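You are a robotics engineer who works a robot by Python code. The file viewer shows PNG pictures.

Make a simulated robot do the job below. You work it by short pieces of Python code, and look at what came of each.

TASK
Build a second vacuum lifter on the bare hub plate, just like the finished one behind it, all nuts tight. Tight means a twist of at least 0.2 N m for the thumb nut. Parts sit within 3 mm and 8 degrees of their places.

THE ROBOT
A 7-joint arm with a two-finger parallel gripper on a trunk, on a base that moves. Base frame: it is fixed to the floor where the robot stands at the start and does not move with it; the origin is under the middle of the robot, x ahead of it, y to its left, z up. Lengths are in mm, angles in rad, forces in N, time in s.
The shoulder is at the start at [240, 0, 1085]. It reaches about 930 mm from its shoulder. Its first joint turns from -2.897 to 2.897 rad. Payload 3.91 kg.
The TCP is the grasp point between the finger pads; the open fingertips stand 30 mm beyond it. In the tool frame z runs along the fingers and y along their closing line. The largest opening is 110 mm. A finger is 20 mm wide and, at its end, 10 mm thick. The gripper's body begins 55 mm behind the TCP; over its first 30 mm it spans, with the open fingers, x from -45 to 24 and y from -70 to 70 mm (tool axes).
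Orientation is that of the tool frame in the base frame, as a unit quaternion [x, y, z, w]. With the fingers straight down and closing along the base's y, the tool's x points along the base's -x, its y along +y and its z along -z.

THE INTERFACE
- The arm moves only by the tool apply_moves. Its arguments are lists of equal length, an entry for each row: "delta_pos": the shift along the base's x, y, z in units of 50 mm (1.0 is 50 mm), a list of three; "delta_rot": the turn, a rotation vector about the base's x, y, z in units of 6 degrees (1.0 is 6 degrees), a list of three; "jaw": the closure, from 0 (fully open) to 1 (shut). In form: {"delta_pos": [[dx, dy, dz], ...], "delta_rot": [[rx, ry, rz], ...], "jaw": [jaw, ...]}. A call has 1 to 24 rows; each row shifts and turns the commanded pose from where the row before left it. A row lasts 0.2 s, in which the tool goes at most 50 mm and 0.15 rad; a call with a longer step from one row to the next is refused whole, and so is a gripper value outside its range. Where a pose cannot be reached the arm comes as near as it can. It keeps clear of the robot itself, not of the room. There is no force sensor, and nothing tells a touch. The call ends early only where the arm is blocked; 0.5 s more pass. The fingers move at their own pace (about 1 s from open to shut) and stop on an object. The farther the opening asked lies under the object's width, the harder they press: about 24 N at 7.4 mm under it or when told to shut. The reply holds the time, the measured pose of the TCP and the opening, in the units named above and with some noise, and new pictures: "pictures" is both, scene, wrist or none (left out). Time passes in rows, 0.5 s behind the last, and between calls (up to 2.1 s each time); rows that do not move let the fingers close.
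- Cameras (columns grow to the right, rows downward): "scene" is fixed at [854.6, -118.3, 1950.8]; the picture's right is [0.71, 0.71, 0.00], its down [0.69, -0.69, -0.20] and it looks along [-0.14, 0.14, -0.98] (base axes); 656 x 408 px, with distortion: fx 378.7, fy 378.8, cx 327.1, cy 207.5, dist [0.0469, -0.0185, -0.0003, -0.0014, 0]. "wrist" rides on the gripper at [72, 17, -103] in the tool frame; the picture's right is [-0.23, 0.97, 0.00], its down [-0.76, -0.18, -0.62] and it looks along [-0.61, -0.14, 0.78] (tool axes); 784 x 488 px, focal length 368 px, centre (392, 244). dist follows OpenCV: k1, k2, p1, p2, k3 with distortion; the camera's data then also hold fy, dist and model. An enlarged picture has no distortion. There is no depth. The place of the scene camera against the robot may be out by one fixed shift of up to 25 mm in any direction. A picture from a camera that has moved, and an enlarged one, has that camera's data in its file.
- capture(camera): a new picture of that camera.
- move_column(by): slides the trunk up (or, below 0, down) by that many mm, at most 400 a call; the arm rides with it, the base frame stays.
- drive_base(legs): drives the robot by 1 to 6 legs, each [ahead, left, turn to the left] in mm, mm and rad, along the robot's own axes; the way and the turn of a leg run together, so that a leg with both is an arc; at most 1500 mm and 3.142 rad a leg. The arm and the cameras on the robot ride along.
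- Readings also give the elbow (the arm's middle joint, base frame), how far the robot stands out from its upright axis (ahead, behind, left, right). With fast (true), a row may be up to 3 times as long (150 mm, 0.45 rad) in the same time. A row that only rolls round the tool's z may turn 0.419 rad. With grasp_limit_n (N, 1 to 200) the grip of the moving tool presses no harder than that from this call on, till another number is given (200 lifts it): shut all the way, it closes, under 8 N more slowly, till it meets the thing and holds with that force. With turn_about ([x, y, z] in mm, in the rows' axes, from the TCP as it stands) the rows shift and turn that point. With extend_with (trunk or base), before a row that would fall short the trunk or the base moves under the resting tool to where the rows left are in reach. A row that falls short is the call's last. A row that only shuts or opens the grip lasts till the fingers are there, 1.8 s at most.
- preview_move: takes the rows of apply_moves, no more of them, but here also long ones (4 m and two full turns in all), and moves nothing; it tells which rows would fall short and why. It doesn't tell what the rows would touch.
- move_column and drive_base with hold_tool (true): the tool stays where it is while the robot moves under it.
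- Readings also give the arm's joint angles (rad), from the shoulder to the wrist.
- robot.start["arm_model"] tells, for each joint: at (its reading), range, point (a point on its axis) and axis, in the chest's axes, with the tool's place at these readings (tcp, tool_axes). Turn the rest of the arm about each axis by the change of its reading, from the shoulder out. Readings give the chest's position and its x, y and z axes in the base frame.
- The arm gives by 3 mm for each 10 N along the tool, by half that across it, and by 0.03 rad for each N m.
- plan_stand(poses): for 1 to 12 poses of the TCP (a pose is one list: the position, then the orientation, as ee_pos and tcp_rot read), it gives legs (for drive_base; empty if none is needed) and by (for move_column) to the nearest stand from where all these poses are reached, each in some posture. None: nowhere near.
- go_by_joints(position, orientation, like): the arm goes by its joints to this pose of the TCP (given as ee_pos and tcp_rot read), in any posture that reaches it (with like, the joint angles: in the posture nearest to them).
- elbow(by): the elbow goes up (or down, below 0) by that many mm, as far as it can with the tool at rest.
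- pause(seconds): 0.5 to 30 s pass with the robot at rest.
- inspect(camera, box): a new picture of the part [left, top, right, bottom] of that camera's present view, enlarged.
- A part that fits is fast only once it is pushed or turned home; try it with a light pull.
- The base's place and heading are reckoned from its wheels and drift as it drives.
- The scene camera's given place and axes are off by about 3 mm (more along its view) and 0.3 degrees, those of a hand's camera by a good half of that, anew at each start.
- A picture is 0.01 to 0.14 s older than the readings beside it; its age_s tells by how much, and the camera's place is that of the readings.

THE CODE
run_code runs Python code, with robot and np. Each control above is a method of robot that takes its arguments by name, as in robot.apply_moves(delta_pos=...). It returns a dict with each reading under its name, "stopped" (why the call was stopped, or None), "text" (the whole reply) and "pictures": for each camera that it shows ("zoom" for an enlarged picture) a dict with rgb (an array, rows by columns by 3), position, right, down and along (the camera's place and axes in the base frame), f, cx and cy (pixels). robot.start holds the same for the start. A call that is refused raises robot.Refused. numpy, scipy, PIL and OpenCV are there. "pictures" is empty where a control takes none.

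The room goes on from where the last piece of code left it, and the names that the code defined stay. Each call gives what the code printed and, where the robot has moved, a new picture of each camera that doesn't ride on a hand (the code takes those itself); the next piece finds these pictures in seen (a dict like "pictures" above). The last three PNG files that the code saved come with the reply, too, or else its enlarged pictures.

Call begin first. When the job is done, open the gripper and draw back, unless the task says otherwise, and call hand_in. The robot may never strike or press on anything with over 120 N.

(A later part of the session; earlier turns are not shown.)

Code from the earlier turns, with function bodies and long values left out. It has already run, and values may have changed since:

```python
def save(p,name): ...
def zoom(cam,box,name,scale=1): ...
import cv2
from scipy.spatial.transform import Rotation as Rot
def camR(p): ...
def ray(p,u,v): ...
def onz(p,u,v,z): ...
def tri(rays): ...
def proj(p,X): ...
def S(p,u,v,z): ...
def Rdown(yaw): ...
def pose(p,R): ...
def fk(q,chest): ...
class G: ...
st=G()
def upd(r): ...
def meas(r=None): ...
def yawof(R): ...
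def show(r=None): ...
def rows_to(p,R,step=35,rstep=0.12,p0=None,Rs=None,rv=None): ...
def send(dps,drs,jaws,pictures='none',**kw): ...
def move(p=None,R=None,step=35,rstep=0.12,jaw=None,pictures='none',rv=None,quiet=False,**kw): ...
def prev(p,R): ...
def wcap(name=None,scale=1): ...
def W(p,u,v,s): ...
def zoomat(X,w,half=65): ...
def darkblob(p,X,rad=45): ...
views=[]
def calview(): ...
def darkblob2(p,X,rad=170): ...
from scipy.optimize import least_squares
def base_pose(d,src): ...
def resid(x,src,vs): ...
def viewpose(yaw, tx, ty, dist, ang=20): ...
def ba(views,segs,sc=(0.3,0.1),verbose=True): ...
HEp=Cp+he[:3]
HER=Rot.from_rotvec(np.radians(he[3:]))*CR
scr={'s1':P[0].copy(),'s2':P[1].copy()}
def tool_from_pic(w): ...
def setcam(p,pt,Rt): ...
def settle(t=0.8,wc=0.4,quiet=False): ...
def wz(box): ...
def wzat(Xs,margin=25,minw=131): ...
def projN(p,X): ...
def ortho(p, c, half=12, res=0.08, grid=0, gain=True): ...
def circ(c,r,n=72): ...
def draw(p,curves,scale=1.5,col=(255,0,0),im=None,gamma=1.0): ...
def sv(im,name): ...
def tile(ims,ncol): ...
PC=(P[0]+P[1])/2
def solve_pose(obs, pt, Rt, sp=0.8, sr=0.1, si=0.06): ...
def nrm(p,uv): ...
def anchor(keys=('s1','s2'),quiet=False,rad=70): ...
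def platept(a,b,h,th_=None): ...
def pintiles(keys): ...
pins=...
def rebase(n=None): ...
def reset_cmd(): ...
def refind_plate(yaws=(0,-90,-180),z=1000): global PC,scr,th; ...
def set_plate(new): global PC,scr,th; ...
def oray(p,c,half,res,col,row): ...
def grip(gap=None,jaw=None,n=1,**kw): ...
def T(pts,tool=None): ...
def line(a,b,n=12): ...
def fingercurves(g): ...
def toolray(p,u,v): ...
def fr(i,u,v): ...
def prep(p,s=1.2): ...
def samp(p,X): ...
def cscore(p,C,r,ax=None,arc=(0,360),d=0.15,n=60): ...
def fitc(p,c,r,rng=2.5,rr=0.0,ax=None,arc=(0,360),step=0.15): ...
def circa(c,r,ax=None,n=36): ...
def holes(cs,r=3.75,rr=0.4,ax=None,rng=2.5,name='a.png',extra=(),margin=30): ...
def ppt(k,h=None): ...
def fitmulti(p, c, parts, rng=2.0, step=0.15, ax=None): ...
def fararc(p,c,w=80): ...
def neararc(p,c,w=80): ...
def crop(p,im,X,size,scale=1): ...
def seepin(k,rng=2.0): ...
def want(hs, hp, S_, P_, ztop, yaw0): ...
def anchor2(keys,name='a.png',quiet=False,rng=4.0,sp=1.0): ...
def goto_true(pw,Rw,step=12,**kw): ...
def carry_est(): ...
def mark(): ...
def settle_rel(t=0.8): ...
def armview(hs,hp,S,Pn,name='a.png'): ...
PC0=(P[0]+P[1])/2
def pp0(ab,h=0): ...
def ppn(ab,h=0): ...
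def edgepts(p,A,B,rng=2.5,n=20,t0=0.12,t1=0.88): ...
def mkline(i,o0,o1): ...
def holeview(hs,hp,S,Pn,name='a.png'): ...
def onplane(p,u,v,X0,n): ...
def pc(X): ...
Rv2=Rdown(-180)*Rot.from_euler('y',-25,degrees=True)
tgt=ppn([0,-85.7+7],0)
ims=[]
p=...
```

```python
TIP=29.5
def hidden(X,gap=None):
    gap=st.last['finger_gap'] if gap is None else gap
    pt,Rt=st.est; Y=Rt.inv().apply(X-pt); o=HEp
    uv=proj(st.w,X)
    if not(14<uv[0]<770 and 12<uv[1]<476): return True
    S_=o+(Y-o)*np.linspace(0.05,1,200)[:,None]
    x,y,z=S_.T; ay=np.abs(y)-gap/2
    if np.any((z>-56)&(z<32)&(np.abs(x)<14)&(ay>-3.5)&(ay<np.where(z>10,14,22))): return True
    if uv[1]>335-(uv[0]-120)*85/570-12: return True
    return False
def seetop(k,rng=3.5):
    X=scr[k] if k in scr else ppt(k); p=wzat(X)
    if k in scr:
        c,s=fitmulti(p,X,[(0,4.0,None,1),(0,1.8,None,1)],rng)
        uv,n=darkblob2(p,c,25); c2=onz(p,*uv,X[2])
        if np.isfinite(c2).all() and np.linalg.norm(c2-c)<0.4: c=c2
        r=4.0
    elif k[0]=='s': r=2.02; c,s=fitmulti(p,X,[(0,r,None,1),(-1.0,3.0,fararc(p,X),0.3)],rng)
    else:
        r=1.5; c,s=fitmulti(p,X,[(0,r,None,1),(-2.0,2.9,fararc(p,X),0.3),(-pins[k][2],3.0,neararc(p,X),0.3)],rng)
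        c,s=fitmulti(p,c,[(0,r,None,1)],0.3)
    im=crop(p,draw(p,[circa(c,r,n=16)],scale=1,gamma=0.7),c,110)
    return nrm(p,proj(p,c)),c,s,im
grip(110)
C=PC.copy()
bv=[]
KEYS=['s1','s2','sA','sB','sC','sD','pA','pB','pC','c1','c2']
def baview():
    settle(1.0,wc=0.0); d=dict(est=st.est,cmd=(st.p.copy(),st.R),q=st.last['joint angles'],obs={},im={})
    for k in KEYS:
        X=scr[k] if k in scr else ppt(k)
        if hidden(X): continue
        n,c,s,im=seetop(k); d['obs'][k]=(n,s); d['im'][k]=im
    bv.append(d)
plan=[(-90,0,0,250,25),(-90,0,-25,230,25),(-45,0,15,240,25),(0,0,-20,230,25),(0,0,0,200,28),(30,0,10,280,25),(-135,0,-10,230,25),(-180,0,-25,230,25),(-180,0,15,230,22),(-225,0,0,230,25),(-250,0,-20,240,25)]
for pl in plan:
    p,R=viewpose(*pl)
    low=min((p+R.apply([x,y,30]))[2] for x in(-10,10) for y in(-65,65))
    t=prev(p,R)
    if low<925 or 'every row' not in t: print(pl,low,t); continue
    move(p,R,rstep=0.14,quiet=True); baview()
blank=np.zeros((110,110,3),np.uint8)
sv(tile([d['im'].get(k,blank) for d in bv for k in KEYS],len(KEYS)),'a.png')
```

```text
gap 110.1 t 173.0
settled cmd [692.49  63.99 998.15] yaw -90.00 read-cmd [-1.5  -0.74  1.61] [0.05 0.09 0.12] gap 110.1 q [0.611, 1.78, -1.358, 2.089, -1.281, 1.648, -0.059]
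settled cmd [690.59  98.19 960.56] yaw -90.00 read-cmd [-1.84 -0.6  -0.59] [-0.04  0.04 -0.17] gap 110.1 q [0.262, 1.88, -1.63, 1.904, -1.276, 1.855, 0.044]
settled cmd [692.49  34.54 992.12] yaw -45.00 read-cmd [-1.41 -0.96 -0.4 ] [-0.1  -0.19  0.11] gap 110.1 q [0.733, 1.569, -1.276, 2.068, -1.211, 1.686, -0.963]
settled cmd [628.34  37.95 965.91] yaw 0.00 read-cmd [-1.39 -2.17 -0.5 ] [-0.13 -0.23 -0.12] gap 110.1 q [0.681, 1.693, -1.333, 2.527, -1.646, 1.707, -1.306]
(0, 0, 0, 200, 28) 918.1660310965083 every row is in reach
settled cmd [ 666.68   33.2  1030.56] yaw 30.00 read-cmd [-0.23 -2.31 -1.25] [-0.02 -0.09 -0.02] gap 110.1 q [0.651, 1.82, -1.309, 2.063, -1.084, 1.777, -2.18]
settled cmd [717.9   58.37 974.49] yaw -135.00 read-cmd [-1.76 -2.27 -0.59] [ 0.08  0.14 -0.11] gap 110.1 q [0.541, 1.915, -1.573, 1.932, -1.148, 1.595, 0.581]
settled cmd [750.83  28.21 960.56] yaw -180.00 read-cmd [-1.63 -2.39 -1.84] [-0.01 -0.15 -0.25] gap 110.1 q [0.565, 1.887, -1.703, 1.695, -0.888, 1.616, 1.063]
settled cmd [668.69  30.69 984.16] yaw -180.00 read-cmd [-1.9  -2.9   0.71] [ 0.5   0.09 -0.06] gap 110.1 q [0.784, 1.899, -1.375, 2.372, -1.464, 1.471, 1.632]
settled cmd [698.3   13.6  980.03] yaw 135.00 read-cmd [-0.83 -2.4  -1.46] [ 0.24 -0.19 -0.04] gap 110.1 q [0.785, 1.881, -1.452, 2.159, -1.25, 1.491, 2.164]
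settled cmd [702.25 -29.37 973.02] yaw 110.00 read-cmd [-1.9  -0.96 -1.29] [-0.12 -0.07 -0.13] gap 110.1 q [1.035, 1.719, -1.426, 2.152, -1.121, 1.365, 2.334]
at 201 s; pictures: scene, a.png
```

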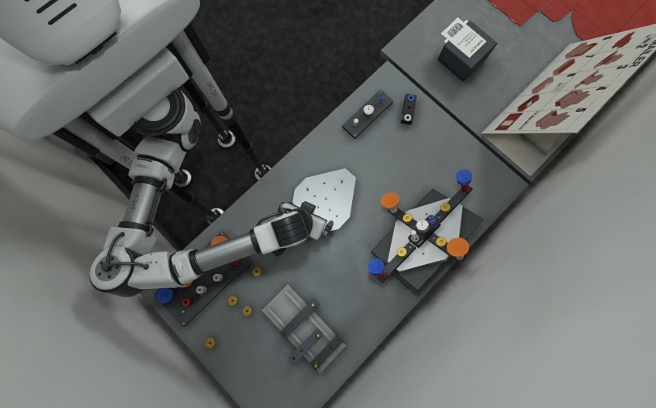

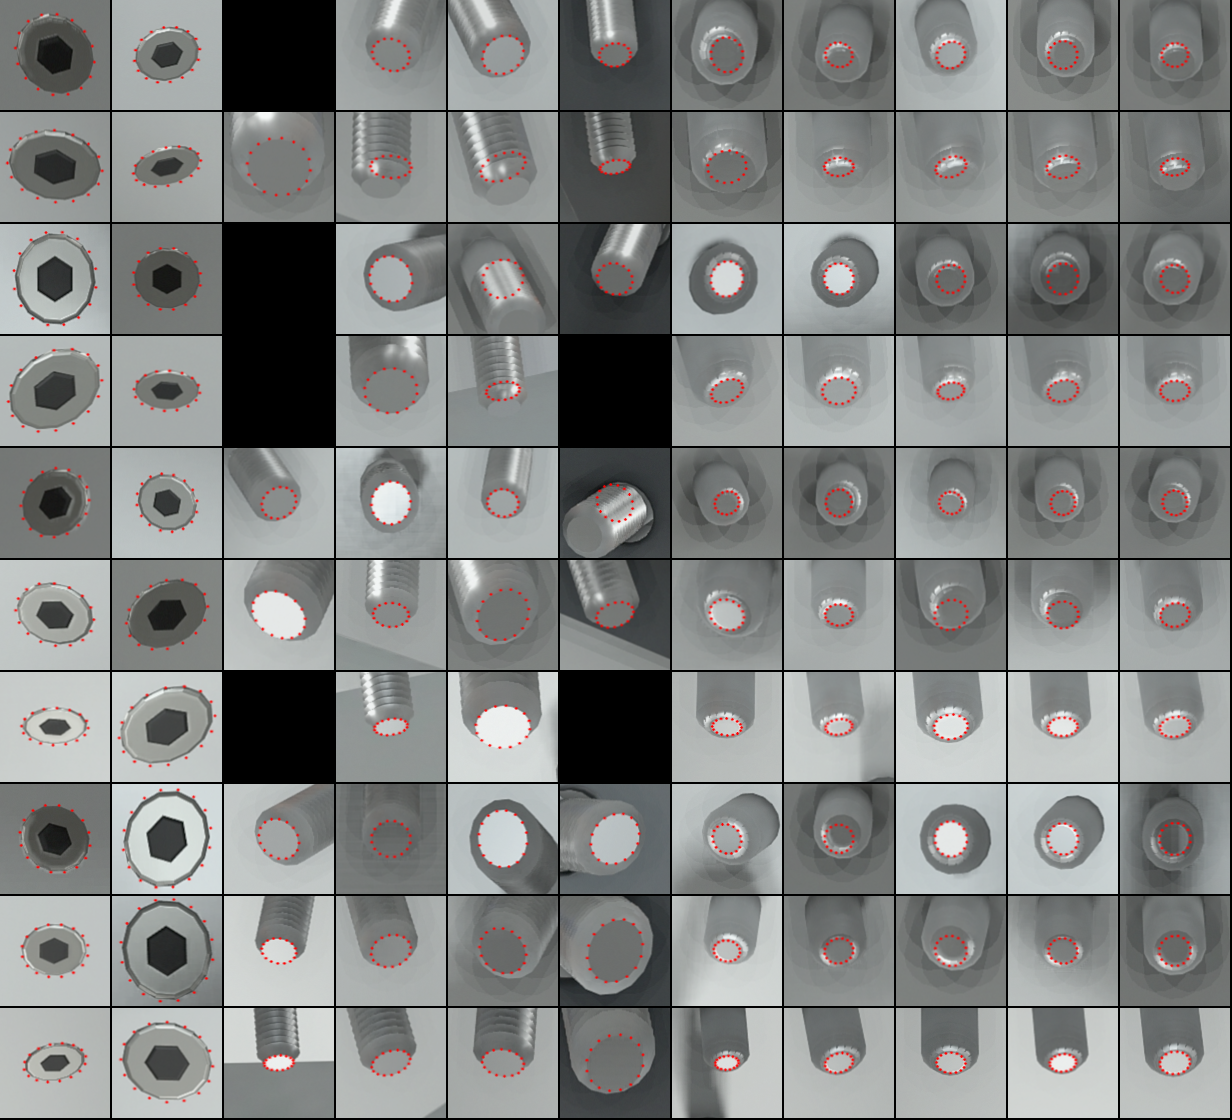

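```python
bad={(1,'sB'),(1,'sC'),(1,'pB'),(1,'pC'),(1,'c1'),(1,'c2'),(2,'sC'),(3,'sC'),(4,'sD'),(0,'pB'),(0,'c2'),(5,'pC'),(7,'c2')}
X0=np.array([scr[k] if k in scr else ppt(k) for k in KEYS]); nv=len(bv)
def fba(x,freef,parts=False):
    he_=x[:6]; fs=1+x[6]*0.01*freef; Pp=X0+x[7:7+33].reshape(-1,3); dv_=x[40:].reshape(nv,6); ri=[]; lab=[]
    for j,d in enumerate(bv):
        pt=d['est'][0]+dv_[j,:3]; Rt=Rot.from_rotvec(np.radians(dv_[j,3:]))*d['est'][1]
        o=pt+Rt.apply(HEp+he_[:3]); R=Rt*Rot.from_rotvec(np.radians(he_[3:]))*HER
        c=R.inv().apply(Pp-o)
        for i,k in enumerate(KEYS):
            if k in d['obs'] and (j,k) not in bad:
                ri.append((c[i,:2]/c[i,2]-d['obs'][k][0]/fs)*c[i,2]); lab.append((j,k))
    ri=np.array(ri)
    if parts: return ri,lab,Pp,dv_
    e=ri/0.06; nn=np.linalg.norm(e,axis=1,keepdims=True)+1e-9; e=e*np.sqrt(np.log1p(nn**2/2)*2)/nn
    return np.r_[e.ravel(),(dv_*np.array([1/.55]*3+[1/.09]*3)).ravel(),he_/np.array([.7,.7,1.5,.15,.15,.3]),x[6]/2]
for freef in (0,1):
    s=least_squares(fba,np.zeros(40+6*nv),args=(freef,))
    ri,lab,Pp,dv_=fba(s.x,freef,True); sd=np.sqrt(np.diag(np.linalg.pinv(s.jac.T@s.jac)))
    print('freef',freef,'cost',s.cost,'he',s.x[:7],sd[:7],'med res',np.median(np.linalg.norm(ri,axis=1)))
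    print([(l,np.round(np.linalg.norm(r),2)) for l,r in zip(lab,ri) if np.linalg.norm(r)>0.25])
    for k,X in zip(KEYS,Pp): print(' ',k,pc(X))
    print(dv_)
    if freef==0: sol0=s.x.copy()
    else: sol1=s.x.copy()
```

```text
freef 0 cost 82.92176977845989 he [-0.26 -0.08  1.02 -0.04  0.05  0.2   0.  ] [0.5  0.33 1.08 0.04 0.04 0.13 2.  ] med res 0.03279896042428103
[((0, 'pA'), np.float64(0.47)), ((0, 'c1'), np.float64(0.29)), ((1, 's1'), np.float64(0.28)), ((1, 'pA'), np.float64(0.41)), ((2, 'pC'), np.float64(0.5)), ((2, 'c1'), np.float64(0.47)), ((2, 'c2'), np.float64(0.43)), ((4, 'pA'), np.float64(0.31)), ((4, 'pB'), np.float64(0.39)), ((4, 'c1'), np.float64(0.4)), ((4, 'c2'), np.float64(0.39)), ((5, 'c1'), np.float64(0.48)), ((7, 'pB'), np.float64(0.71)), ((8, 'pA'), np.float64(0.3)), ((8, 'pC'), np.float64(0.47))]
  s1 [-35.8   48.97  -0.6 ]
  s2 [ 36.16 -47.98  -0.62]
  sA [ 0.61 86.03 22.3 ]
  sB [-58.18   0.8   22.32]
  sC [58.53  0.22 22.23]
  sD [ -0.27 -85.04  22.24]
  pA [ 0.41 57.9   8.24]
  pB [-29.94   0.69   8.28]
  pC [30.31  0.38  8.24]
  c1 [ 0.24 17.6   9.26]
  c2 [  0.1  -16.53   9.25]
[[-0.34 -0.04 -0.55 -0.05 -0.01 -0.06]
 [ 0.4  -0.8  -0.02  0.14  0.03  0.06]
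 [ 0.19 -0.48  0.52 -0.06 -0.03  0.01]
 [-0.27  0.55 -0.35 -0.    0.01  0.01]
 [-0.42  0.45  0.63  0.01  0.   -0.04]
 [ 0.05  0.22 -0.42 -0.    0.01  0.04]
 [-0.5  -0.04  0.37 -0.03  0.02  0.07]
 [ 0.52  0.54 -0.85  0.05  0.01 -0.05]
 [-0.32  0.4   0.51  0.01 -0.04  0.  ]
 [ 0.7  -0.8   0.17 -0.02  0.03 -0.03]]
freef 1 cost 82.89276027999142 he [-0.26 -0.08  1.01 -0.04  0.05  0.2  -0.04] [0.5  0.33 1.08 0.04 0.04 0.13 0.15] med res 0.03456950246607643
[((0, 'pA'), np.float64(0.47)), ((0, 'c1'), np.float64(0.29)), ((1, 's1'), np.float64(0.28)), ((1, 'pA'), np.float64(0.4)), ((2, 'pC'), np.float64(0.5)), ((2, 'c1'), np.float64(0.47)), ((2, 'c2'), np.float64(0.43)), ((4, 'pA'), np.float64(0.31)), ((4, 'pB'), np.float64(0.39)), ((4, 'c1'), np.float64(0.4)), ((4, 'c2'), np.float64(0.39)), ((5, 'c1'), np.float64(0.48)), ((7, 'pB'), np.float64(0.7)), ((8, 'pA'), np.float64(0.3)), ((8, 'pC'), np.float64(0.46))]
  s1 [-35.81  48.99  -0.59]
  s2 [ 36.18 -48.    -0.62]
  sA [ 0.62 86.06 22.32]
  sB [-58.2    0.79  22.33]
  sC [58.55  0.22 22.25]
  sD [ -0.27 -85.07  22.26]
  pA [ 0.41 57.92  8.24]
  pB [-29.95   0.69   8.28]
  pC [30.32  0.39  8.25]
  c1 [ 0.25 17.61  9.27]
  c2 [  0.1  -16.54   9.25]
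[[-0.34 -0.04 -0.55 -0.05 -0.01 -0.06]
 [ 0.4  -0.79 -0.02  0.13  0.03  0.06]
 [ 0.19 -0.48  0.52 -0.06 -0.03  0.01]
 [-0.27  0.54 -0.35 -0.    0.01  0.01]
 [-0.42  0.45  0.63  0.01  0.   -0.04]
 [ 0.05  0.22 -0.42 -0.    0.01  0.04]
 [-0.5  -0.04  0.37 -0.03  0.02  0.07]
 [ 0.52  0.54 -0.85  0.05  0.01 -0.05]
 [-0.32  0.4   0.51  0.01 -0.04  0.  ]
 [ 0.7  -0.8   0.17 -0.02  0.03 -0.03]]
at 201 s; pictures: none, as the robot has not moved
```

```python
NOM={'s1':(-36,48,0.15),'s2':(36,-48,0.15),'sA':(0,85,23),'sD':(0,-85,23),'sB':(-58,0,23),'sC':(58,0,23),'pA':(0,57,9),'pD':(0,-57,9),'pB':(-30,0,9),'pC':(30,0,9),'c1':(0,17,10),'c2':(0,-17,10)}
# old views: estimate from readings only
for d in views:
    pm,Rm=d['meas']; pk,Rk=tool_from_pic(d['w']); d['est']=((pm+pk)/2,Rot.from_rotvec((Rk*Rm.inv()).as_rotvec()/2)*Rm)
    d['obs']={k:(nrm(d['z'][k],d[k]),1) for k in('s1','s2') if d.get(k) is not None}
allv=[(0,j,d) for j,d in enumerate(views)]+[(1,j,d) for j,d in enumerate(bv)]
bad|={(0,'pA'),(0,'c1'),(1,'pA'),(2,'pC'),(2,'c1'),(2,'c2'),(4,'pA'),(4,'pB'),(4,'c1'),(4,'c2'),(5,'c1'),(7,'pB'),(8,'pA'),(8,'pC')}
def f2(x,parts=False):
    he_=x[:6]; pl=x[6:14].reshape(2,4); dv_=x[14:].reshape(-1,6); ri=[]
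    for n,(g,j,d) in enumerate(allv):
        pt=d['est'][0]+dv_[n,:3]; Rt=Rot.from_rotvec(np.radians(dv_[n,3:]))*d['est'][1]
        o=pt+Rt.apply(HEp+he_[:3]); R=Rt*Rot.from_rotvec(np.radians(he_[3:]))*HER
        ks=[k for k in d['obs'] if not(g==1 and (j,k) in bad)]
        Xw=pl[g,:3]+Rot.from_euler('z',pl[g,3],degrees=True).apply([NOM[k] for k in ks]); c=R.inv().apply(Xw-o)
        ri+=list((c[:,:2]/c[:,2:]-np.array([d['obs'][k][0] for k in ks]))*c[:,2:])
    ri=np.array(ri)
    if parts: return ri,dv_
    e=ri/0.06; nn=np.linalg.norm(e,axis=1,keepdims=True)+1e-9; e=e*np.sqrt(np.log1p(nn**2/2)*2)/nn
    return np.r_[e.ravel(),(dv_*np.array([1/.55]*3+[1/.09]*3)).ravel()]
x0=np.zeros(14+6*len(allv)); x0[6:14]=np.r_[PC0,2.8,PC,2.8]
s=least_squares(f2,x0); sd=np.sqrt(np.diag(np.linalg.pinv(s.jac.T@s.jac))); ri,dv_=f2(s.x,True)
print('he',s.x[:6],sd[:6]); print('plate',s.x[6:14].reshape(2,4),sd[6:14]); print('res',np.median(np.linalg.norm(ri,axis=1)),np.sort(np.linalg.norm(ri,axis=1))[-8:]); print(dv_.std(0)); print(HEp+s.x[:3])
print('true-cmd',np.array([d['est'][0]+dv_[len(views)+j,:3]-d['cmd'][0] for j,d in enumerate(bv)]))
sol2=s.x.copy()
```

```text
he [-0.95  0.02  2.32 -0.04  0.06  0.27] [0.17 0.3  0.41 0.04 0.03 0.12]
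plate [[685.67  35.03 873.99   2.56]
 [685.84  33.56 873.76   2.57]] [0.13 0.13 0.4  0.12 0.18 0.18 0.42 0.12]
res 0.025794557766008013 [0.14 0.14 0.14 0.15 0.16 0.19 0.24 0.29]
[0.38 0.42 0.43 0.03 0.02 0.04]
[  72.91   15.29 -104.48]
true-cmd [[-1.92 -0.83  1.02]
 [-1.54 -1.31 -0.57]
 [-1.28 -1.51  0.14]
 [-1.74 -1.76 -0.88]
 [-0.54 -1.94 -0.87]
 [-1.76 -1.99 -0.94]
 [-2.06 -2.38 -1.38]
 [-1.29 -2.26 -0.13]
 [-1.09 -1.96 -0.9 ]
 [-1.18 -1.75 -1.1 ]]
at 201 s; pictures: none, as the robot has not moved
```

```python
HEp=HEp+sol2[:3]; HER=Rot.from_rotvec(np.radians(sol2[3:6]))*HER
PC=sol2[10:13].copy(); th=np.radians(sol2[13]); TIP=30.
pins={k:v for k,v in NOM.items() if k not in('s1','s2')}
scr={k:platept(*NOM[k]) for k in('s1','s2')}
st.p=st.p+np.array([-1.45,-1.8,-0.55]); st.hist=[]
tg=ppn([0,95],0)
move([700,-20,1000],-250,quiet=True)
print(prev([tg[0],tg[1],940],-267.4))
move([tg[0],tg[1],990],-255,quiet=True); print(st.last['text'])
```

```text
every row is in reach
clock: 203.9
ee_pos: [680.9, 128.8, 987.8]
tcp_rot: [0.793, -0.609, 0.004, -0.001]
finger_gap: 110.1
joint angles: [0.443, 1.991, -1.534, 2.016, -1.18, 1.429, 2.864]
elbow: [639.8, -227.2, 1232.3]
joints allow a turn about the tool's z of: [0.175, -5.934]
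trunk travel left (down, up): [-600.0, 83.0]
robot x, y, heading: [91.1, -116.9, -0.003]
stands out: [663.0, 340.0, 340.0, 340.0]
chest position: [230.5, -120.4, 1083.9]
chest axes: [[1.0, 0.0, 0.0], [0.0, 1.0, 0.0001], [0.0, -0.0001, 1.0]]
at 204 s; pictures: scene
```

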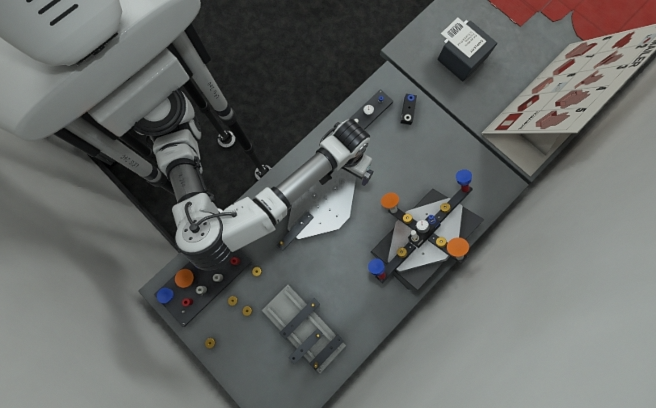

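```python
move([tg[0],tg[1],990],-267.4)
move([tg[0],tg[1],945],-267.4,step=15); settle(2.0)
def anchor3(keys=None,name='a.png',rng=3.0,sp=0.6,quiet=False,sr=0.08):
    obs=[];tl=[];ks=[]
    for k in keys:
        X=scr[k] if k in scr else ppt(k)
        if hidden(X): print('  ',k,'hidden'); continue
        n,c,s,im=seetop(k,rng); obs.append((X,n)); tl.append(im); ks.append(k)
        if not quiet: print('  ',k,'off',c-X,'score %.2f'%s)
    if not obs: return
    wts=[0.05 if k in scr else (0.07 if k[0]=='s' else 0.2) for k in ks]
    pt,Rt=st.est
    def f(x,parts=False):
        p=pt+x[:3]; R=Rot.from_rotvec(np.radians(x[3:]))*Rt; o=p+R.apply(HEp); Rc=R*HER
        c=Rc.inv().apply(np.array([a for a,b in obs])-o); ri=(c[:,:2]/c[:,2:]-np.array([b for a,b in obs]))*c[:,2:]
        if parts: return np.linalg.norm(ri,axis=1)
        e=ri/np.array(wts)[:,None]
        if robust: nn=np.linalg.norm(e,axis=1,keepdims=True)+1e-9; e=e*np.sqrt(np.log1p(nn**2/4)*4)/nn
        return np.r_[e.ravel(),x[:3]/sp,x[3:]/sr]
    robust=False; x=least_squares(f,np.zeros(6)).x
    if len(obs)>2: robust=True; x=least_squares(f,x).x
    p=pt+x[:3]; R=Rot.from_rotvec(np.radians(x[3:]))*Rt; st.est=(p,R); st.w=setcam(st.w,p,R)
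    print('  anchored',x,'res',dict(zip(ks,np.round(f(x,True),2).tolist())),' true-cmd',p-st.p,np.degrees((R*st.R.inv()).as_rotvec()))
    st.atiles=[cv2.resize(t,None,fx=1.5,fy=1.5) for t in tl]
    if name: sv(tile(st.atiles,len(tl)),name)
anchor3(['s1','sA','pA','c1'])
```

```text
t 204.7 p [680.6 129.5 989.2] yaw 92.43 dp [-0.98  1.03 -0.8 ] dR(deg) [ 0.    0.   -0.17] gap 110.1 q [0.445, 2.154, -1.632, 2.016, -1.056, 1.281, 3.007] elb [615.7, -217.9, 1279.6] chestz 1083.4  
t 206.3 p [681.5 129.  944.5] yaw 92.43 dp [-0.08  0.53 -0.5 ] dR(deg) [ 0.08 -0.08 -0.17] gap 110.1 q [0.394, 2.157, -1.772, 2.046, -1.101, 1.157, 3.019] elb [621.2, -204.2, 1277.5] chestz 1085.9  
settled cmd [681.58 128.47 945.  ] yaw 92.60 read-cmd [-0.21  0.12 -0.43] [ 0.08 -0.11 -0.22] gap 110.1 q [0.394, 2.157, -1.772, 2.046, -1.101, 1.157, 3.019]
   s1 off [-0.04 -0.26  0.  ] score 1.32
   sA off [-0.09 -0.2   0.  ] score 1.20
   pA off [-0.42  0.3   0.  ] score 1.07
   c1 hidden
  anchored [ 0.09  0.21 -0.01  0.01  0.01 -0.04] res {'s1': 0.02, 'sA': 0.02, 'pA': 0.67}  true-cmd [-0.03  0.28 -0.27] [ 0.06 -0.06 -0.17]
at 208 s; pictures: scene, a.png
```

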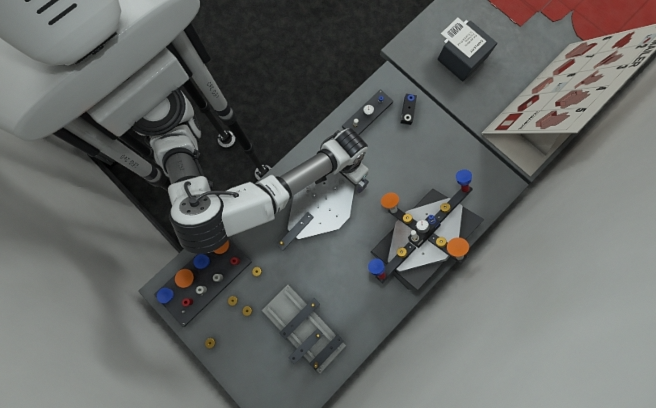

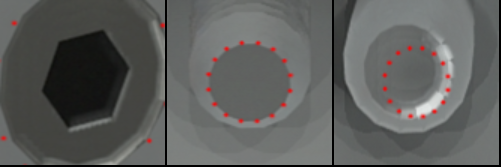

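```python
move([tg[0],tg[1],1000],-250,step=20,quiet=True)
move([720,-60,1010],-180,rstep=0.14,quiet=True); grip(46)
move([900,-230,1000],-90,rstep=0.14,quiet=True)
print(prev([986.5,-239,914],-90))
move([986.5,-239,990],-90,quiet=True)
move([986.5,-239,945],-90,step=15,quiet=True); settle()
HP=[(0,4.0,None,1),(-0.5,3.48,None,1)]
def holes2(cs,ax=None,rng=2.5,name='a.png',solve=True,show=True):
    out=[];ps=[]
    for c in cs:
        p=wzat(c); c1,s=fitmulti(p,c,HP,rng,ax=ax); out.append(c1); ps.append(p)
    out=np.array(out); o=ps[0]['position']; sp=np.linalg.norm(out[0]-out[1])
    sol=o+(out-o)*28.0/sp
    d=out[1]-out[0]
    tl=lambda X: st.est[1].inv().apply(X-st.est[0])
    print('  holes',out[0],out[1],'spacing %.2f dir %.2f'%(sp,np.degrees(np.arctan2(d[1],d[0]))),'tool',tl(out[0]),tl(out[1]))
    print('  scaled',sol[0],sol[1],'tool',tl(sol[0]),tl(sol[1]))
    if name:
        ims=[]
        for p,c in zip(ps,out):
            im=draw(p,[circa(c,4.0,ax,24)],scale=1.5,gamma=0.6); ims.append(crop(p,im,c,330,1.5))
        sv(tile(ims,2),name)
    return out,sol
h,hsol=holes2([[986.5,-228.7,891.8],[987.3,-200.5,891.8]]); sv(st.w['rgb'],'b.png')
```

```text
gap 46.3 t 213.0
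every row is in reach
settled cmd [ 986.5 -239.   945. ] yaw -90.00 read-cmd [-1.44  1.25 -0.46] [-0.19  0.3  -0.13] gap 46.3 q [0.66, 1.655, -1.515, 0.962, -1.534, 1.67, -1.265]
  holes [ 986.98 -228.78  891.8 ] [ 987.33 -200.92  891.8 ] spacing 27.86 dir 89.28 tool [ 9.58  1.5  52.9 ] [37.44  1.81 52.84]
  scaled [ 986.91 -229.09  891.02] [ 987.26 -201.09  891.02] tool [ 9.27  1.43 53.68] [37.27  1.74 53.62]
at 219 s; pictures: scene, a.png, b.png
```

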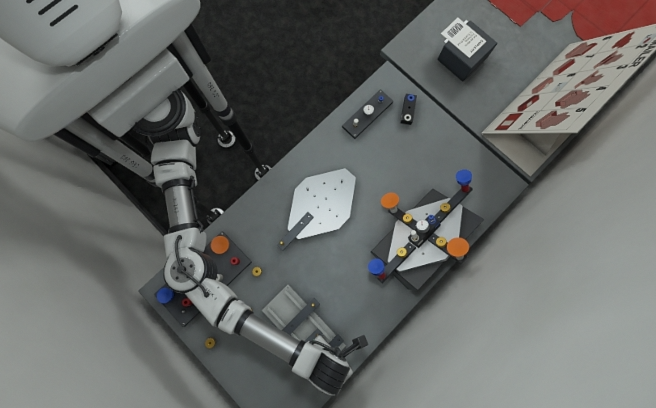

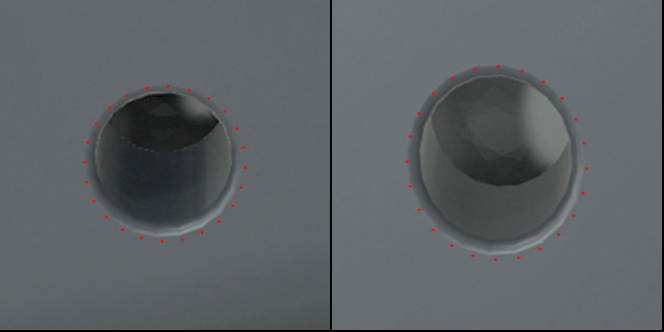

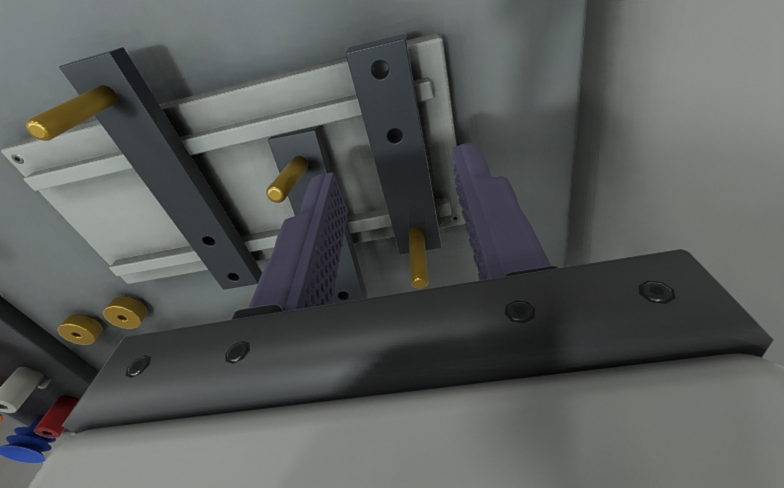

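```python
HP=[(0,3.88,None,1),(-0.5,3.4,None,1)]
h,hsol=holes2([[986.9,-228.9,891.6],[987.3,-201,891.6]],name=None)
grip(35)
def grasp_pose_arm(hs_,hp_,back=10,dz=22.3):
    d=hp_-hs_; yaw=np.degrees(np.arctan2(d[1],d[0]))-180
    while yaw-yawcur()>180: yaw-=360
    while yaw-yawcur()<-180: yaw+=360
    u=d/np.linalg.norm(d); u[2]=0
    return hs_-back*u+[0,0,dz],Rdown(yaw)
def yawcur(): return yawof(st.R)
pg,Rg=grasp_pose_arm(h[0],h[1]); print(pg,yawof(Rg))
mark(); goto_true(pg+[0,0,15],Rg); settle_rel()
h,hsol=holes2(h,name=None)
pg,Rg=grasp_pose_arm(h[0],h[1]); print(pg,yawof(Rg))
goto_true(pg,Rg,step=6); settle_rel()
h,hsol=holes2(h); sv(st.w['rgb'],'b.png')
```

```text
holes [ 986.96 -228.81  891.6 ] [ 987.28 -200.92  891.6 ] spacing 27.88 dir 89.35 tool [ 9.55  1.48 53.1 ] [37.44  1.76 53.04]
  scaled [ 986.9  -229.07  890.94] [ 987.22 -201.07  890.94] tool [ 9.29  1.42 53.76] [37.29  1.7  53.7 ]
gap 35.2 t 219.5
[ 986.85 -238.8   913.9 ] -90.65255503664388
settled cmd [ 987.71 -239.55  929.17] yaw -90.57 read-cmd [0.26 1.77 0.23] [ 0.11  0.08 -0.04] gap 35.2 q [0.663, 1.632, -1.524, 0.967, -1.545, 1.642, -1.255]
  holes [ 986.08 -230.29  891.6 ] [ 986.51 -202.3   891.6 ] spacing 27.99 dir 89.13 tool [ 8.51 -0.87 37.3 ] [36.5  -0.76 37.3 ]
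  scaled [ 986.07 -230.32  891.55] [ 986.5  -202.32  891.55] tool [ 8.48 -0.87 37.35] [36.48 -0.77 37.35]
[ 985.93 -240.29  913.9 ] -90.87143873970953
settled cmd [ 986.79 -241.04  914.17] yaw -90.79 read-cmd [-0.44  0.88  0.78] [0.12 0.1  0.15] gap 35.2 q [0.672, 1.613, -1.534, 0.976, -1.553, 1.621, -1.255]
  holes [ 985.88 -229.29  891.6 ] [ 986.41 -201.36  891.6 ] spacing 27.94 dir 88.91 tool [10.99 -0.22 22.3 ] [38.93 -0.11 22.3 ]
  scaled [ 985.84 -229.43  891.32] [ 986.37 -201.44  891.32] tool [10.86 -0.25 22.58] [38.86 -0.15 22.58]
at 224 s; pictures: scene, a.png, b.png
```

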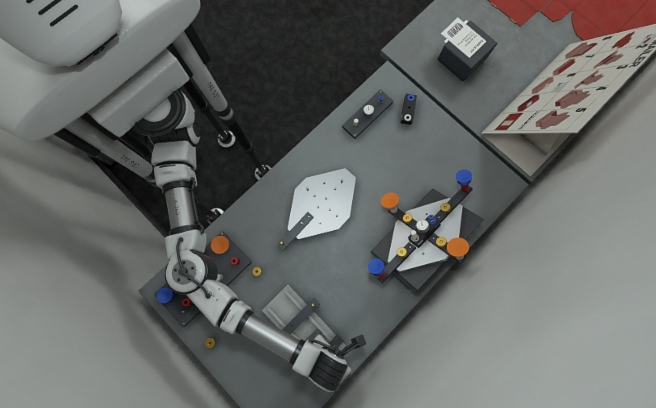

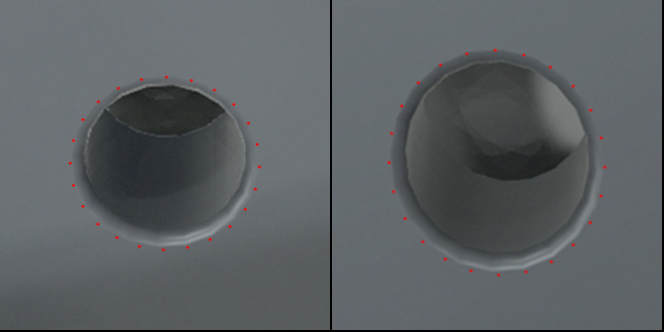

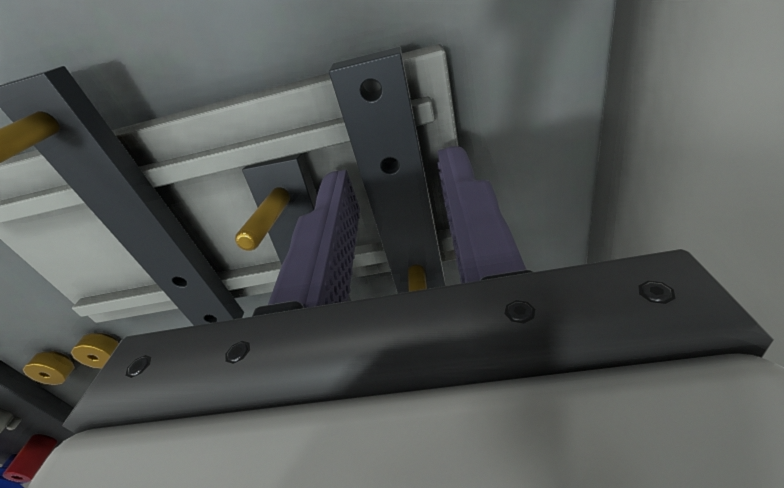

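```python
def intool(X): return st.est[1].inv().apply(np.array(X)-st.est[0])
grip(jaw=1.0); settle_rel(); h,hsol=holes2(h,name=None); ht=intool(hsol)
move(st.p+[0,0,20],step=7,quiet=True); move(st.p+[0,0,60],step=20,quiet=True); settle()
h,hsol=holes2(T(ht),name='a.png'); hs,hp=intool(hsol); print(hs,hp)
pw,Rw=want(hs,hp,ppt('sC'),ppt('pC'),PC[2]+23+4+10,2.6); print(pw,yawof(Rw))
move([850,-160,1000],-60,step=25,quiet=True)
move([pw[0],pw[1]-22,990],Rw,step=25,quiet=True)
move(pw+[0,-22,0],Rw,step=15,quiet=True); settle()
anchor3(['sC','pC','s2','c1'],name='b.png'); sv(st.w['rgb'],'c.png')
```

```text
gap 23.6 t 224.5
settled cmd [ 986.79 -241.04  914.17] yaw -90.79 read-cmd [-0.16  1.52  0.59] [ 0.11  0.09 -0.33] gap 23.6 q [0.67, 1.613, -1.534, 0.976, -1.553, 1.621, -1.246]
  holes [ 986.   -229.31  891.6 ] [ 986.31 -201.35  891.6 ] spacing 27.96 dir 89.37 tool [10.98 -0.09 22.3 ] [38.94 -0.21 22.3 ]
  scaled [ 985.98 -229.4   891.42] [ 986.29 -201.4   891.42] tool [10.89 -0.11 22.48] [38.89 -0.23 22.48]
settled cmd [ 986.79 -241.04  994.17] yaw -90.79 read-cmd [-0.32  0.93  1.19] [ 0.11  0.1  -0.32] gap 23.6 q [0.642, 1.723, -1.487, 0.908, -1.499, 1.728, -1.276]
  holes [ 986.84 -229.58  972.45] [ 987.13 -201.45  972.54] spacing 28.13 dir 89.41 tool [10.83  0.   22.48] [38.96 -0.19 22.48]
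  scaled [ 986.91 -229.29  973.05] [ 987.2  -201.29  973.14] tool [11.12  0.07 21.87] [39.12 -0.12 21.87]
[11.12  0.07 21.87] [39.12 -0.12 21.87]
[754.9   36.51 932.63] 2.175667270843411
settled cmd [754.9   14.51 932.63] yaw 2.18 read-cmd [-1.3   1.56 -0.23] [-0.16  0.13  0.12] gap 23.6 q [0.689, 1.63, -1.464, 1.993, -1.471, 1.646, -1.871]
   sC hidden
   pC off [-0.36 -0.36  0.  ] score 0.92
   s2 off [-0.57 -0.81  0.  ] score 1.36
   c1 hidden
  anchored [ 0.67  0.64 -0.56  0.02 -0.02  0.03] res {'pC': 0.31, 's2': 0.02}  true-cmd [-0.11  1.58 -0.7 ] [-0.08  0.05  0.11]
at 235 s; pictures: scene, a.png, b.png, c.png
```

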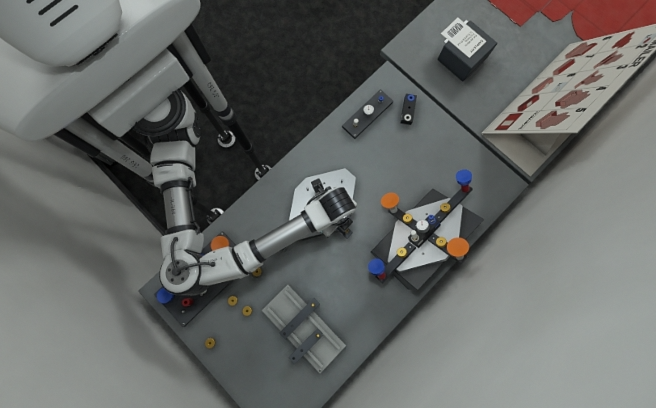

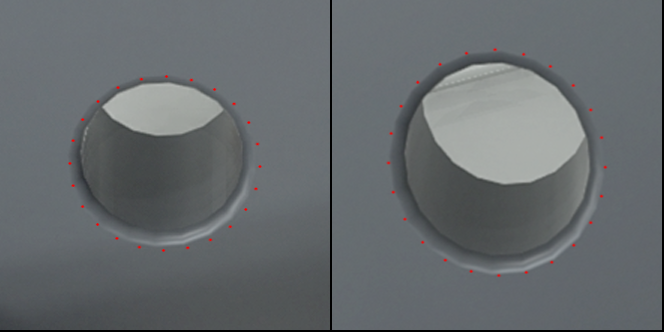

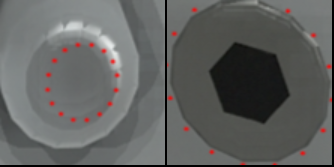

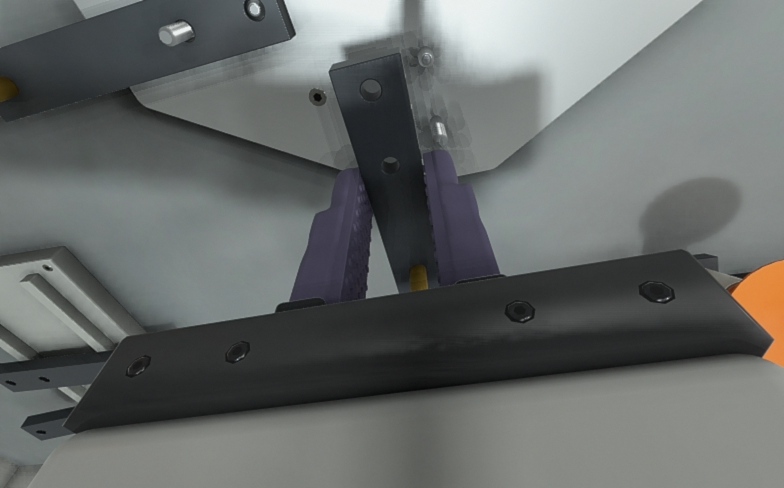

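```python
hs=np.array([11.0,-0.03,22.2]); hp=np.array([39.0,-0.17,22.2])
pw,Rw=want(hs,hp,ppt('sC'),ppt('pC'),PC[2]+23+4+10,2.6)
mark(); goto_true(pw,Rw,step=8); settle(); anchor3(['s2','sD'],name='b.png')
def err(pw,Rw,pts=None):
    e=st.est[0]-pw; r=np.degrees((st.est[1]*Rw.inv()).as_rotvec())
    print('  ERR tcp',e,'rot',r, '' if pts is None else [ (T(q)-T(q,(pw,Rw))) for q in pts]); return e,r
bot=np.array([0,0,10.])
err(pw,Rw,[hs+bot,hp+bot]); holeview(hs,hp,'sC','pC')
```

```text
settled cmd [754.89  35.05 933.65] yaw 2.18 read-cmd [0.14 0.6  0.1 ] [-0.24  0.13  0.11] gap 23.6 q [0.635, 1.635, -1.468, 1.969, -1.47, 1.644, -1.841]
   s2 off [ 0.15 -1.33  0.  ] score 1.43
   sD off [ 0.1  -1.37  0.  ] score 1.11
  anchored [-0.08  1.2  -0.21  0.02  0.01 -0.  ] res {'s2': 0.02, 'sD': 0.01}  true-cmd [ 0.    1.56 -0.15] [-0.12  0.09  0.06]
  ERR tcp [ 0.12 -0.02  0.55] rot [-0.04  0.03 -0.04] [array([ 0.1 , -0.03,  0.56]), array([ 0.1 , -0.01,  0.58])]
at 237 s; pictures: scene, b.png, a.png
```

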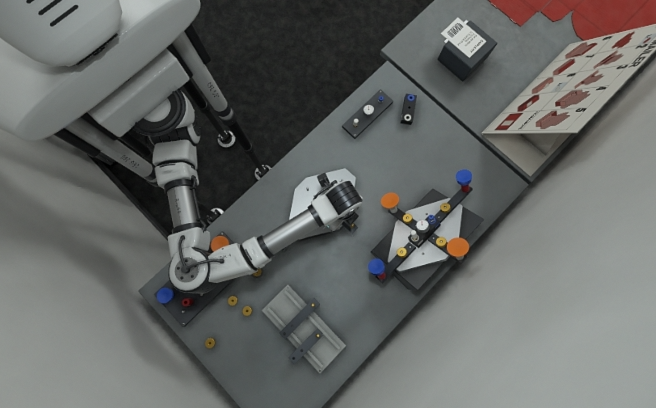

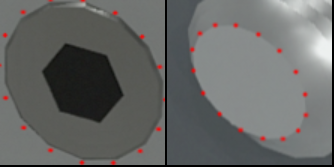

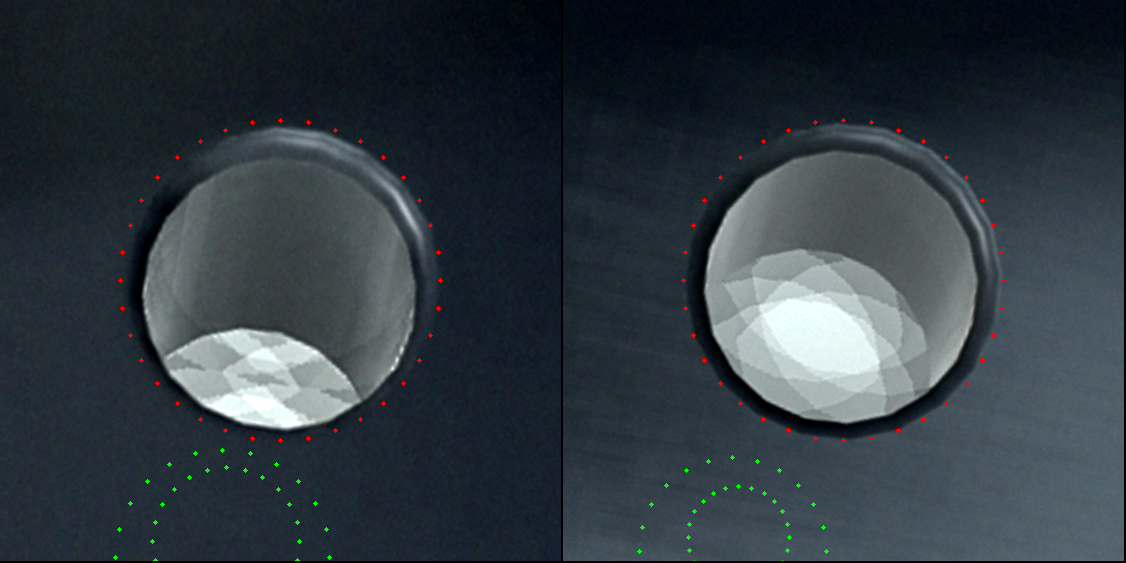

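```python
def descend(pw,Rw,zs,keys,lag=1.5,gain=0.8,pts=None,step=2.5):
    for z in zs:
        tgt=np.array([pw[0],pw[1],z]); e=tgt-st.est[0]; e[:2]*=gain
        if np.linalg.norm(e[:2])<0.08: e[:2]=0
        move(st.p+e,step=step,quiet=True); settle(0.6,quiet=True); anchor3(keys,name=None,quiet=True,rng=4.0,sp=0.8)
        e,r=err(tgt,Rw,pts)
        if e[2]>lag: print('HELD UP'); return False
    return True
zseat=PC[2]+10+22.2
ok=descend(pw,Rw,[zseat+25,zseat+23.5,zseat+17,zseat+11],['s2','sD'])
holeview(hs,hp,'sC','pC')
```

```text
anchored [0.7  1.51 0.56 0.01 0.01 0.01] res {'s2': 0.02, 'sD': 0.02}  true-cmd [0.9  2.27 0.53] [-0.13  0.08  0.07]
  ERR tcp [0.92 0.71 0.68] rot [-0.05  0.03 -0.04] 
  anchored [ 0.37  0.79 -0.16  0.01  0.01  0.02] res {'s2': 0.01, 'sD': 0.02}  true-cmd [0.95 2.05 0.23] [-0.14  0.13  0.09]
  ERR tcp [ 0.23 -0.08 -0.31] rot [-0.06  0.07 -0.02] 
  anchored [-0.22  0.4   0.05  0.   -0.   -0.01] res {'s2': 0.0, 'sD': 0.01}  true-cmd [ 0.45  1.73 -0.05] [-0.12  0.11  0.08]
  ERR tcp [-0.45 -0.34 -0.28] rot [-0.04  0.06 -0.03] 
  anchored [ 0.48  0.58 -0.41  0.    0.03  0.06] res {'s2': 0.03, 'sD': 0.05}  true-cmd [ 0.77  1.8  -0.65] [-0.13  0.13  0.11]
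  ERR tcp [ 0.23  0.01 -0.6 ] rot [-0.05  0.08  0.  ]
at 242 s; pictures: scene, a.png
```

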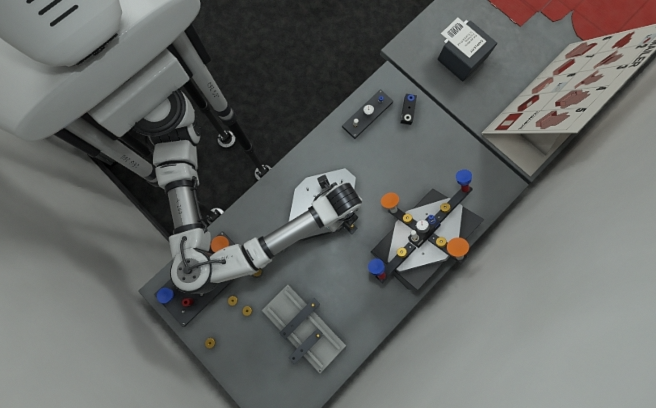

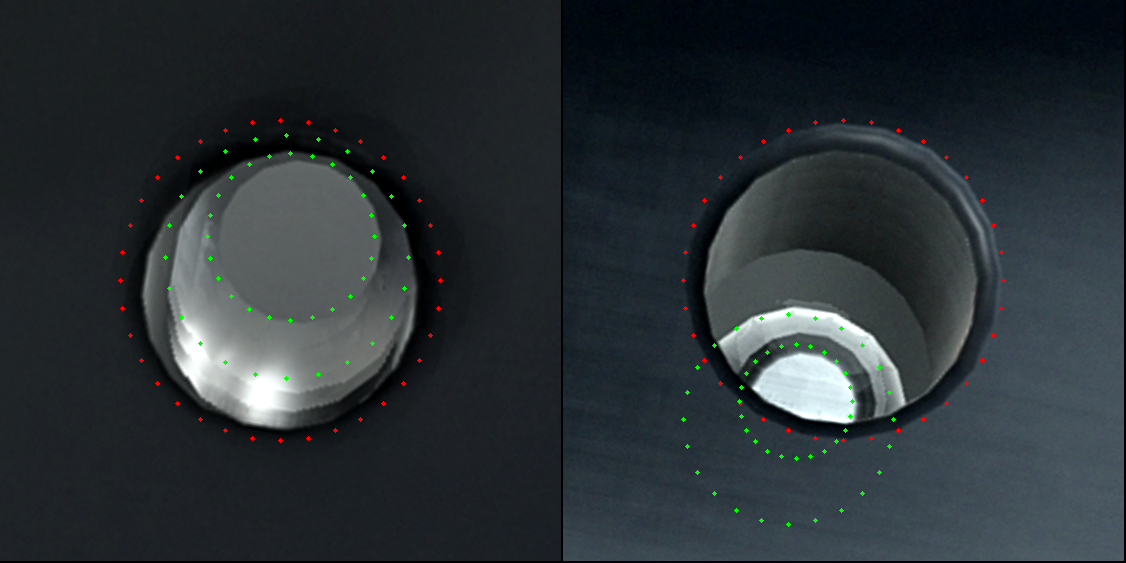

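```python
ok=descend(pw,Rw,[zseat+8.5,zseat+6,zseat+2,zseat-0.5],['s2','sD'],gain=0.5)
holeview(hs,hp,'sC','pC')
```

```text
anchored [ 0.48  0.91  0.39  0.   -0.01 -0.01] res {'s2': 0.01, 'sD': 0.01}  true-cmd [ 1.08  2.19 -0.01] [-0.12  0.12  0.05]
  ERR tcp [0.42 0.39 0.63] rot [-0.04  0.07 -0.06] 
  anchored [ 0.31  0.35  0.89 -0.01 -0.   -0.01] res {'s2': 0.01, 'sD': 0.01}  true-cmd [0.64 1.9  0.67] [-0.09  0.1   0.06]
  ERR tcp [-0.23 -0.1   0.68] rot [-0.01  0.05 -0.05] 
  anchored [-0.14  0.78  0.25  0.   -0.   -0.01] res {'s2': 0.01, 'sD': 0.01}  true-cmd [0.65 1.93 0.3 ] [-0.12  0.09  0.04]
  ERR tcp [-0.11 -0.02 -0.37] rot [-0.04  0.04 -0.06] 
  anchored [ 0.88  1.13  0.96 -0.   -0.01 -0.01] res {'s2': 0.02, 'sD': 0.02}  true-cmd [0.71 1.91 1.73] [-0.07  0.12  0.03]
  ERR tcp [-0.05 -0.04  1.43] rot [ 0.01  0.07 -0.07]
at 247 s; pictures: scene, a.png
```

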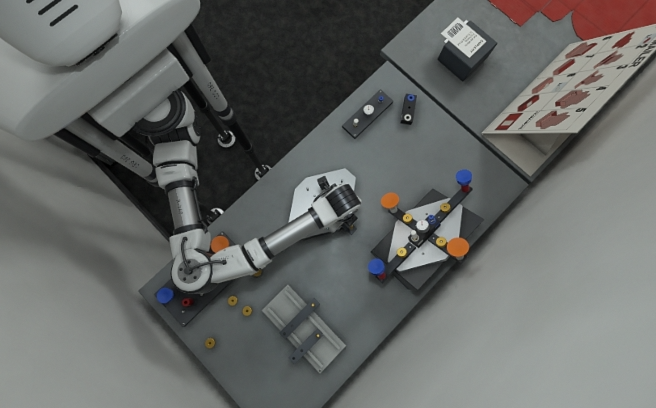

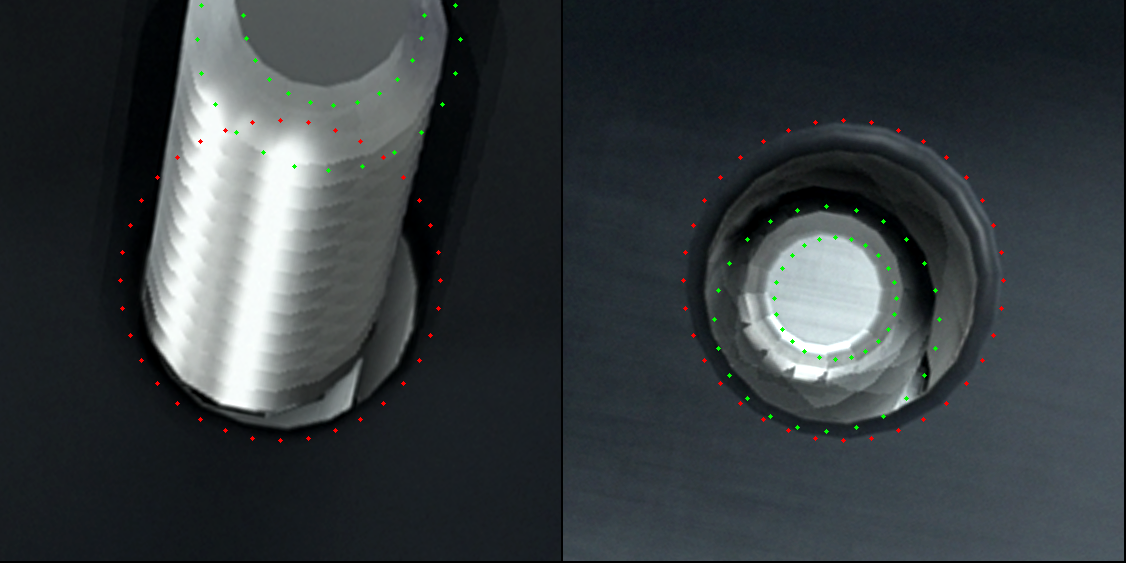

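```python
grip(40); move(st.p+[0,0,25],step=8,quiet=True); settle(); anchor3(['s2','sD'],name=None)
h,hsol=holes2([ppt('sC',10),ppt('pC',10)],name='a.png'); print([pc(x) for x in h])
move([st.p[0],st.p[1],1000],step=20,quiet=True); grip(80)
move([900,-250,1000],-180,rstep=0.14,quiet=True)
tv=[]
for p_,R_ in [([905,-265,985],Rdown(-180)),([936,-262,975],Rdown(-268))]:
    move(p_,R_,rstep=0.14,quiet=True); settle()
    tv.append(wzat([[935,-330,896],[937,-215,885],[937,-228,925]],margin=25))
sv(draw(tv[0],[],scale=1.6,gamma=0.6),'b.png'); sv(draw(tv[1],[],scale=1.6,gamma=0.6),'c.png')
```

```text
gap 39.4 t 247.9
settled cmd [754.02  34.68 930.16] yaw 2.18 read-cmd [ 0.23  0.85 -0.79] [-0.13  0.15  0.13] gap 39.4 q [0.639, 1.634, -1.477, 1.974, -1.475, 1.635, -1.841]
   s2 off [ 0.07 -0.87  0.  ] score 1.38
   sD off [ 0.05 -0.87  0.  ] score 1.11
  anchored [-0.05  0.83 -0.05  0.01  0.01 -0.  ] res {'s2': 0.01, 'sD': 0.01}  true-cmd [ 0.09  1.33 -0.52] [-0.06  0.1   0.08]
  holes [744.06  35.62 883.76] [715.81  34.55 883.76] spacing 28.28 dir -177.82 tool [10.02 -0.01 45.88] [38.3   0.02 45.91]
  scaled [743.44  35.75 885.23] [715.47  34.68 885.23] tool [10.63  0.14 44.42] [38.63  0.17 44.44]
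[array([58.26, -0.55, 10.  ]), array([29.98, -0.36, 10.  ])]
gap 79.2 t 252.1
settled cmd [ 905. -265.  985.] yaw -180.00 read-cmd [-106.54  210.92   11.63] [   0.15   -0.11 -124.04] gap 79.2 q [0.73, 1.443, -1.182, 1.864, -1.587, 1.977, -3.012]
settled cmd [ 936. -262.  975.] yaw 92.00 read-cmd [-107.17  211.63   11.14] [  -0.24    0.03 -124.07] gap 79.2 q [0.756, 1.735, -1.457, 1.754, -1.388, 1.653, -1.567]
at 259 s; pictures: scene, a.png, b.png, c.png
```

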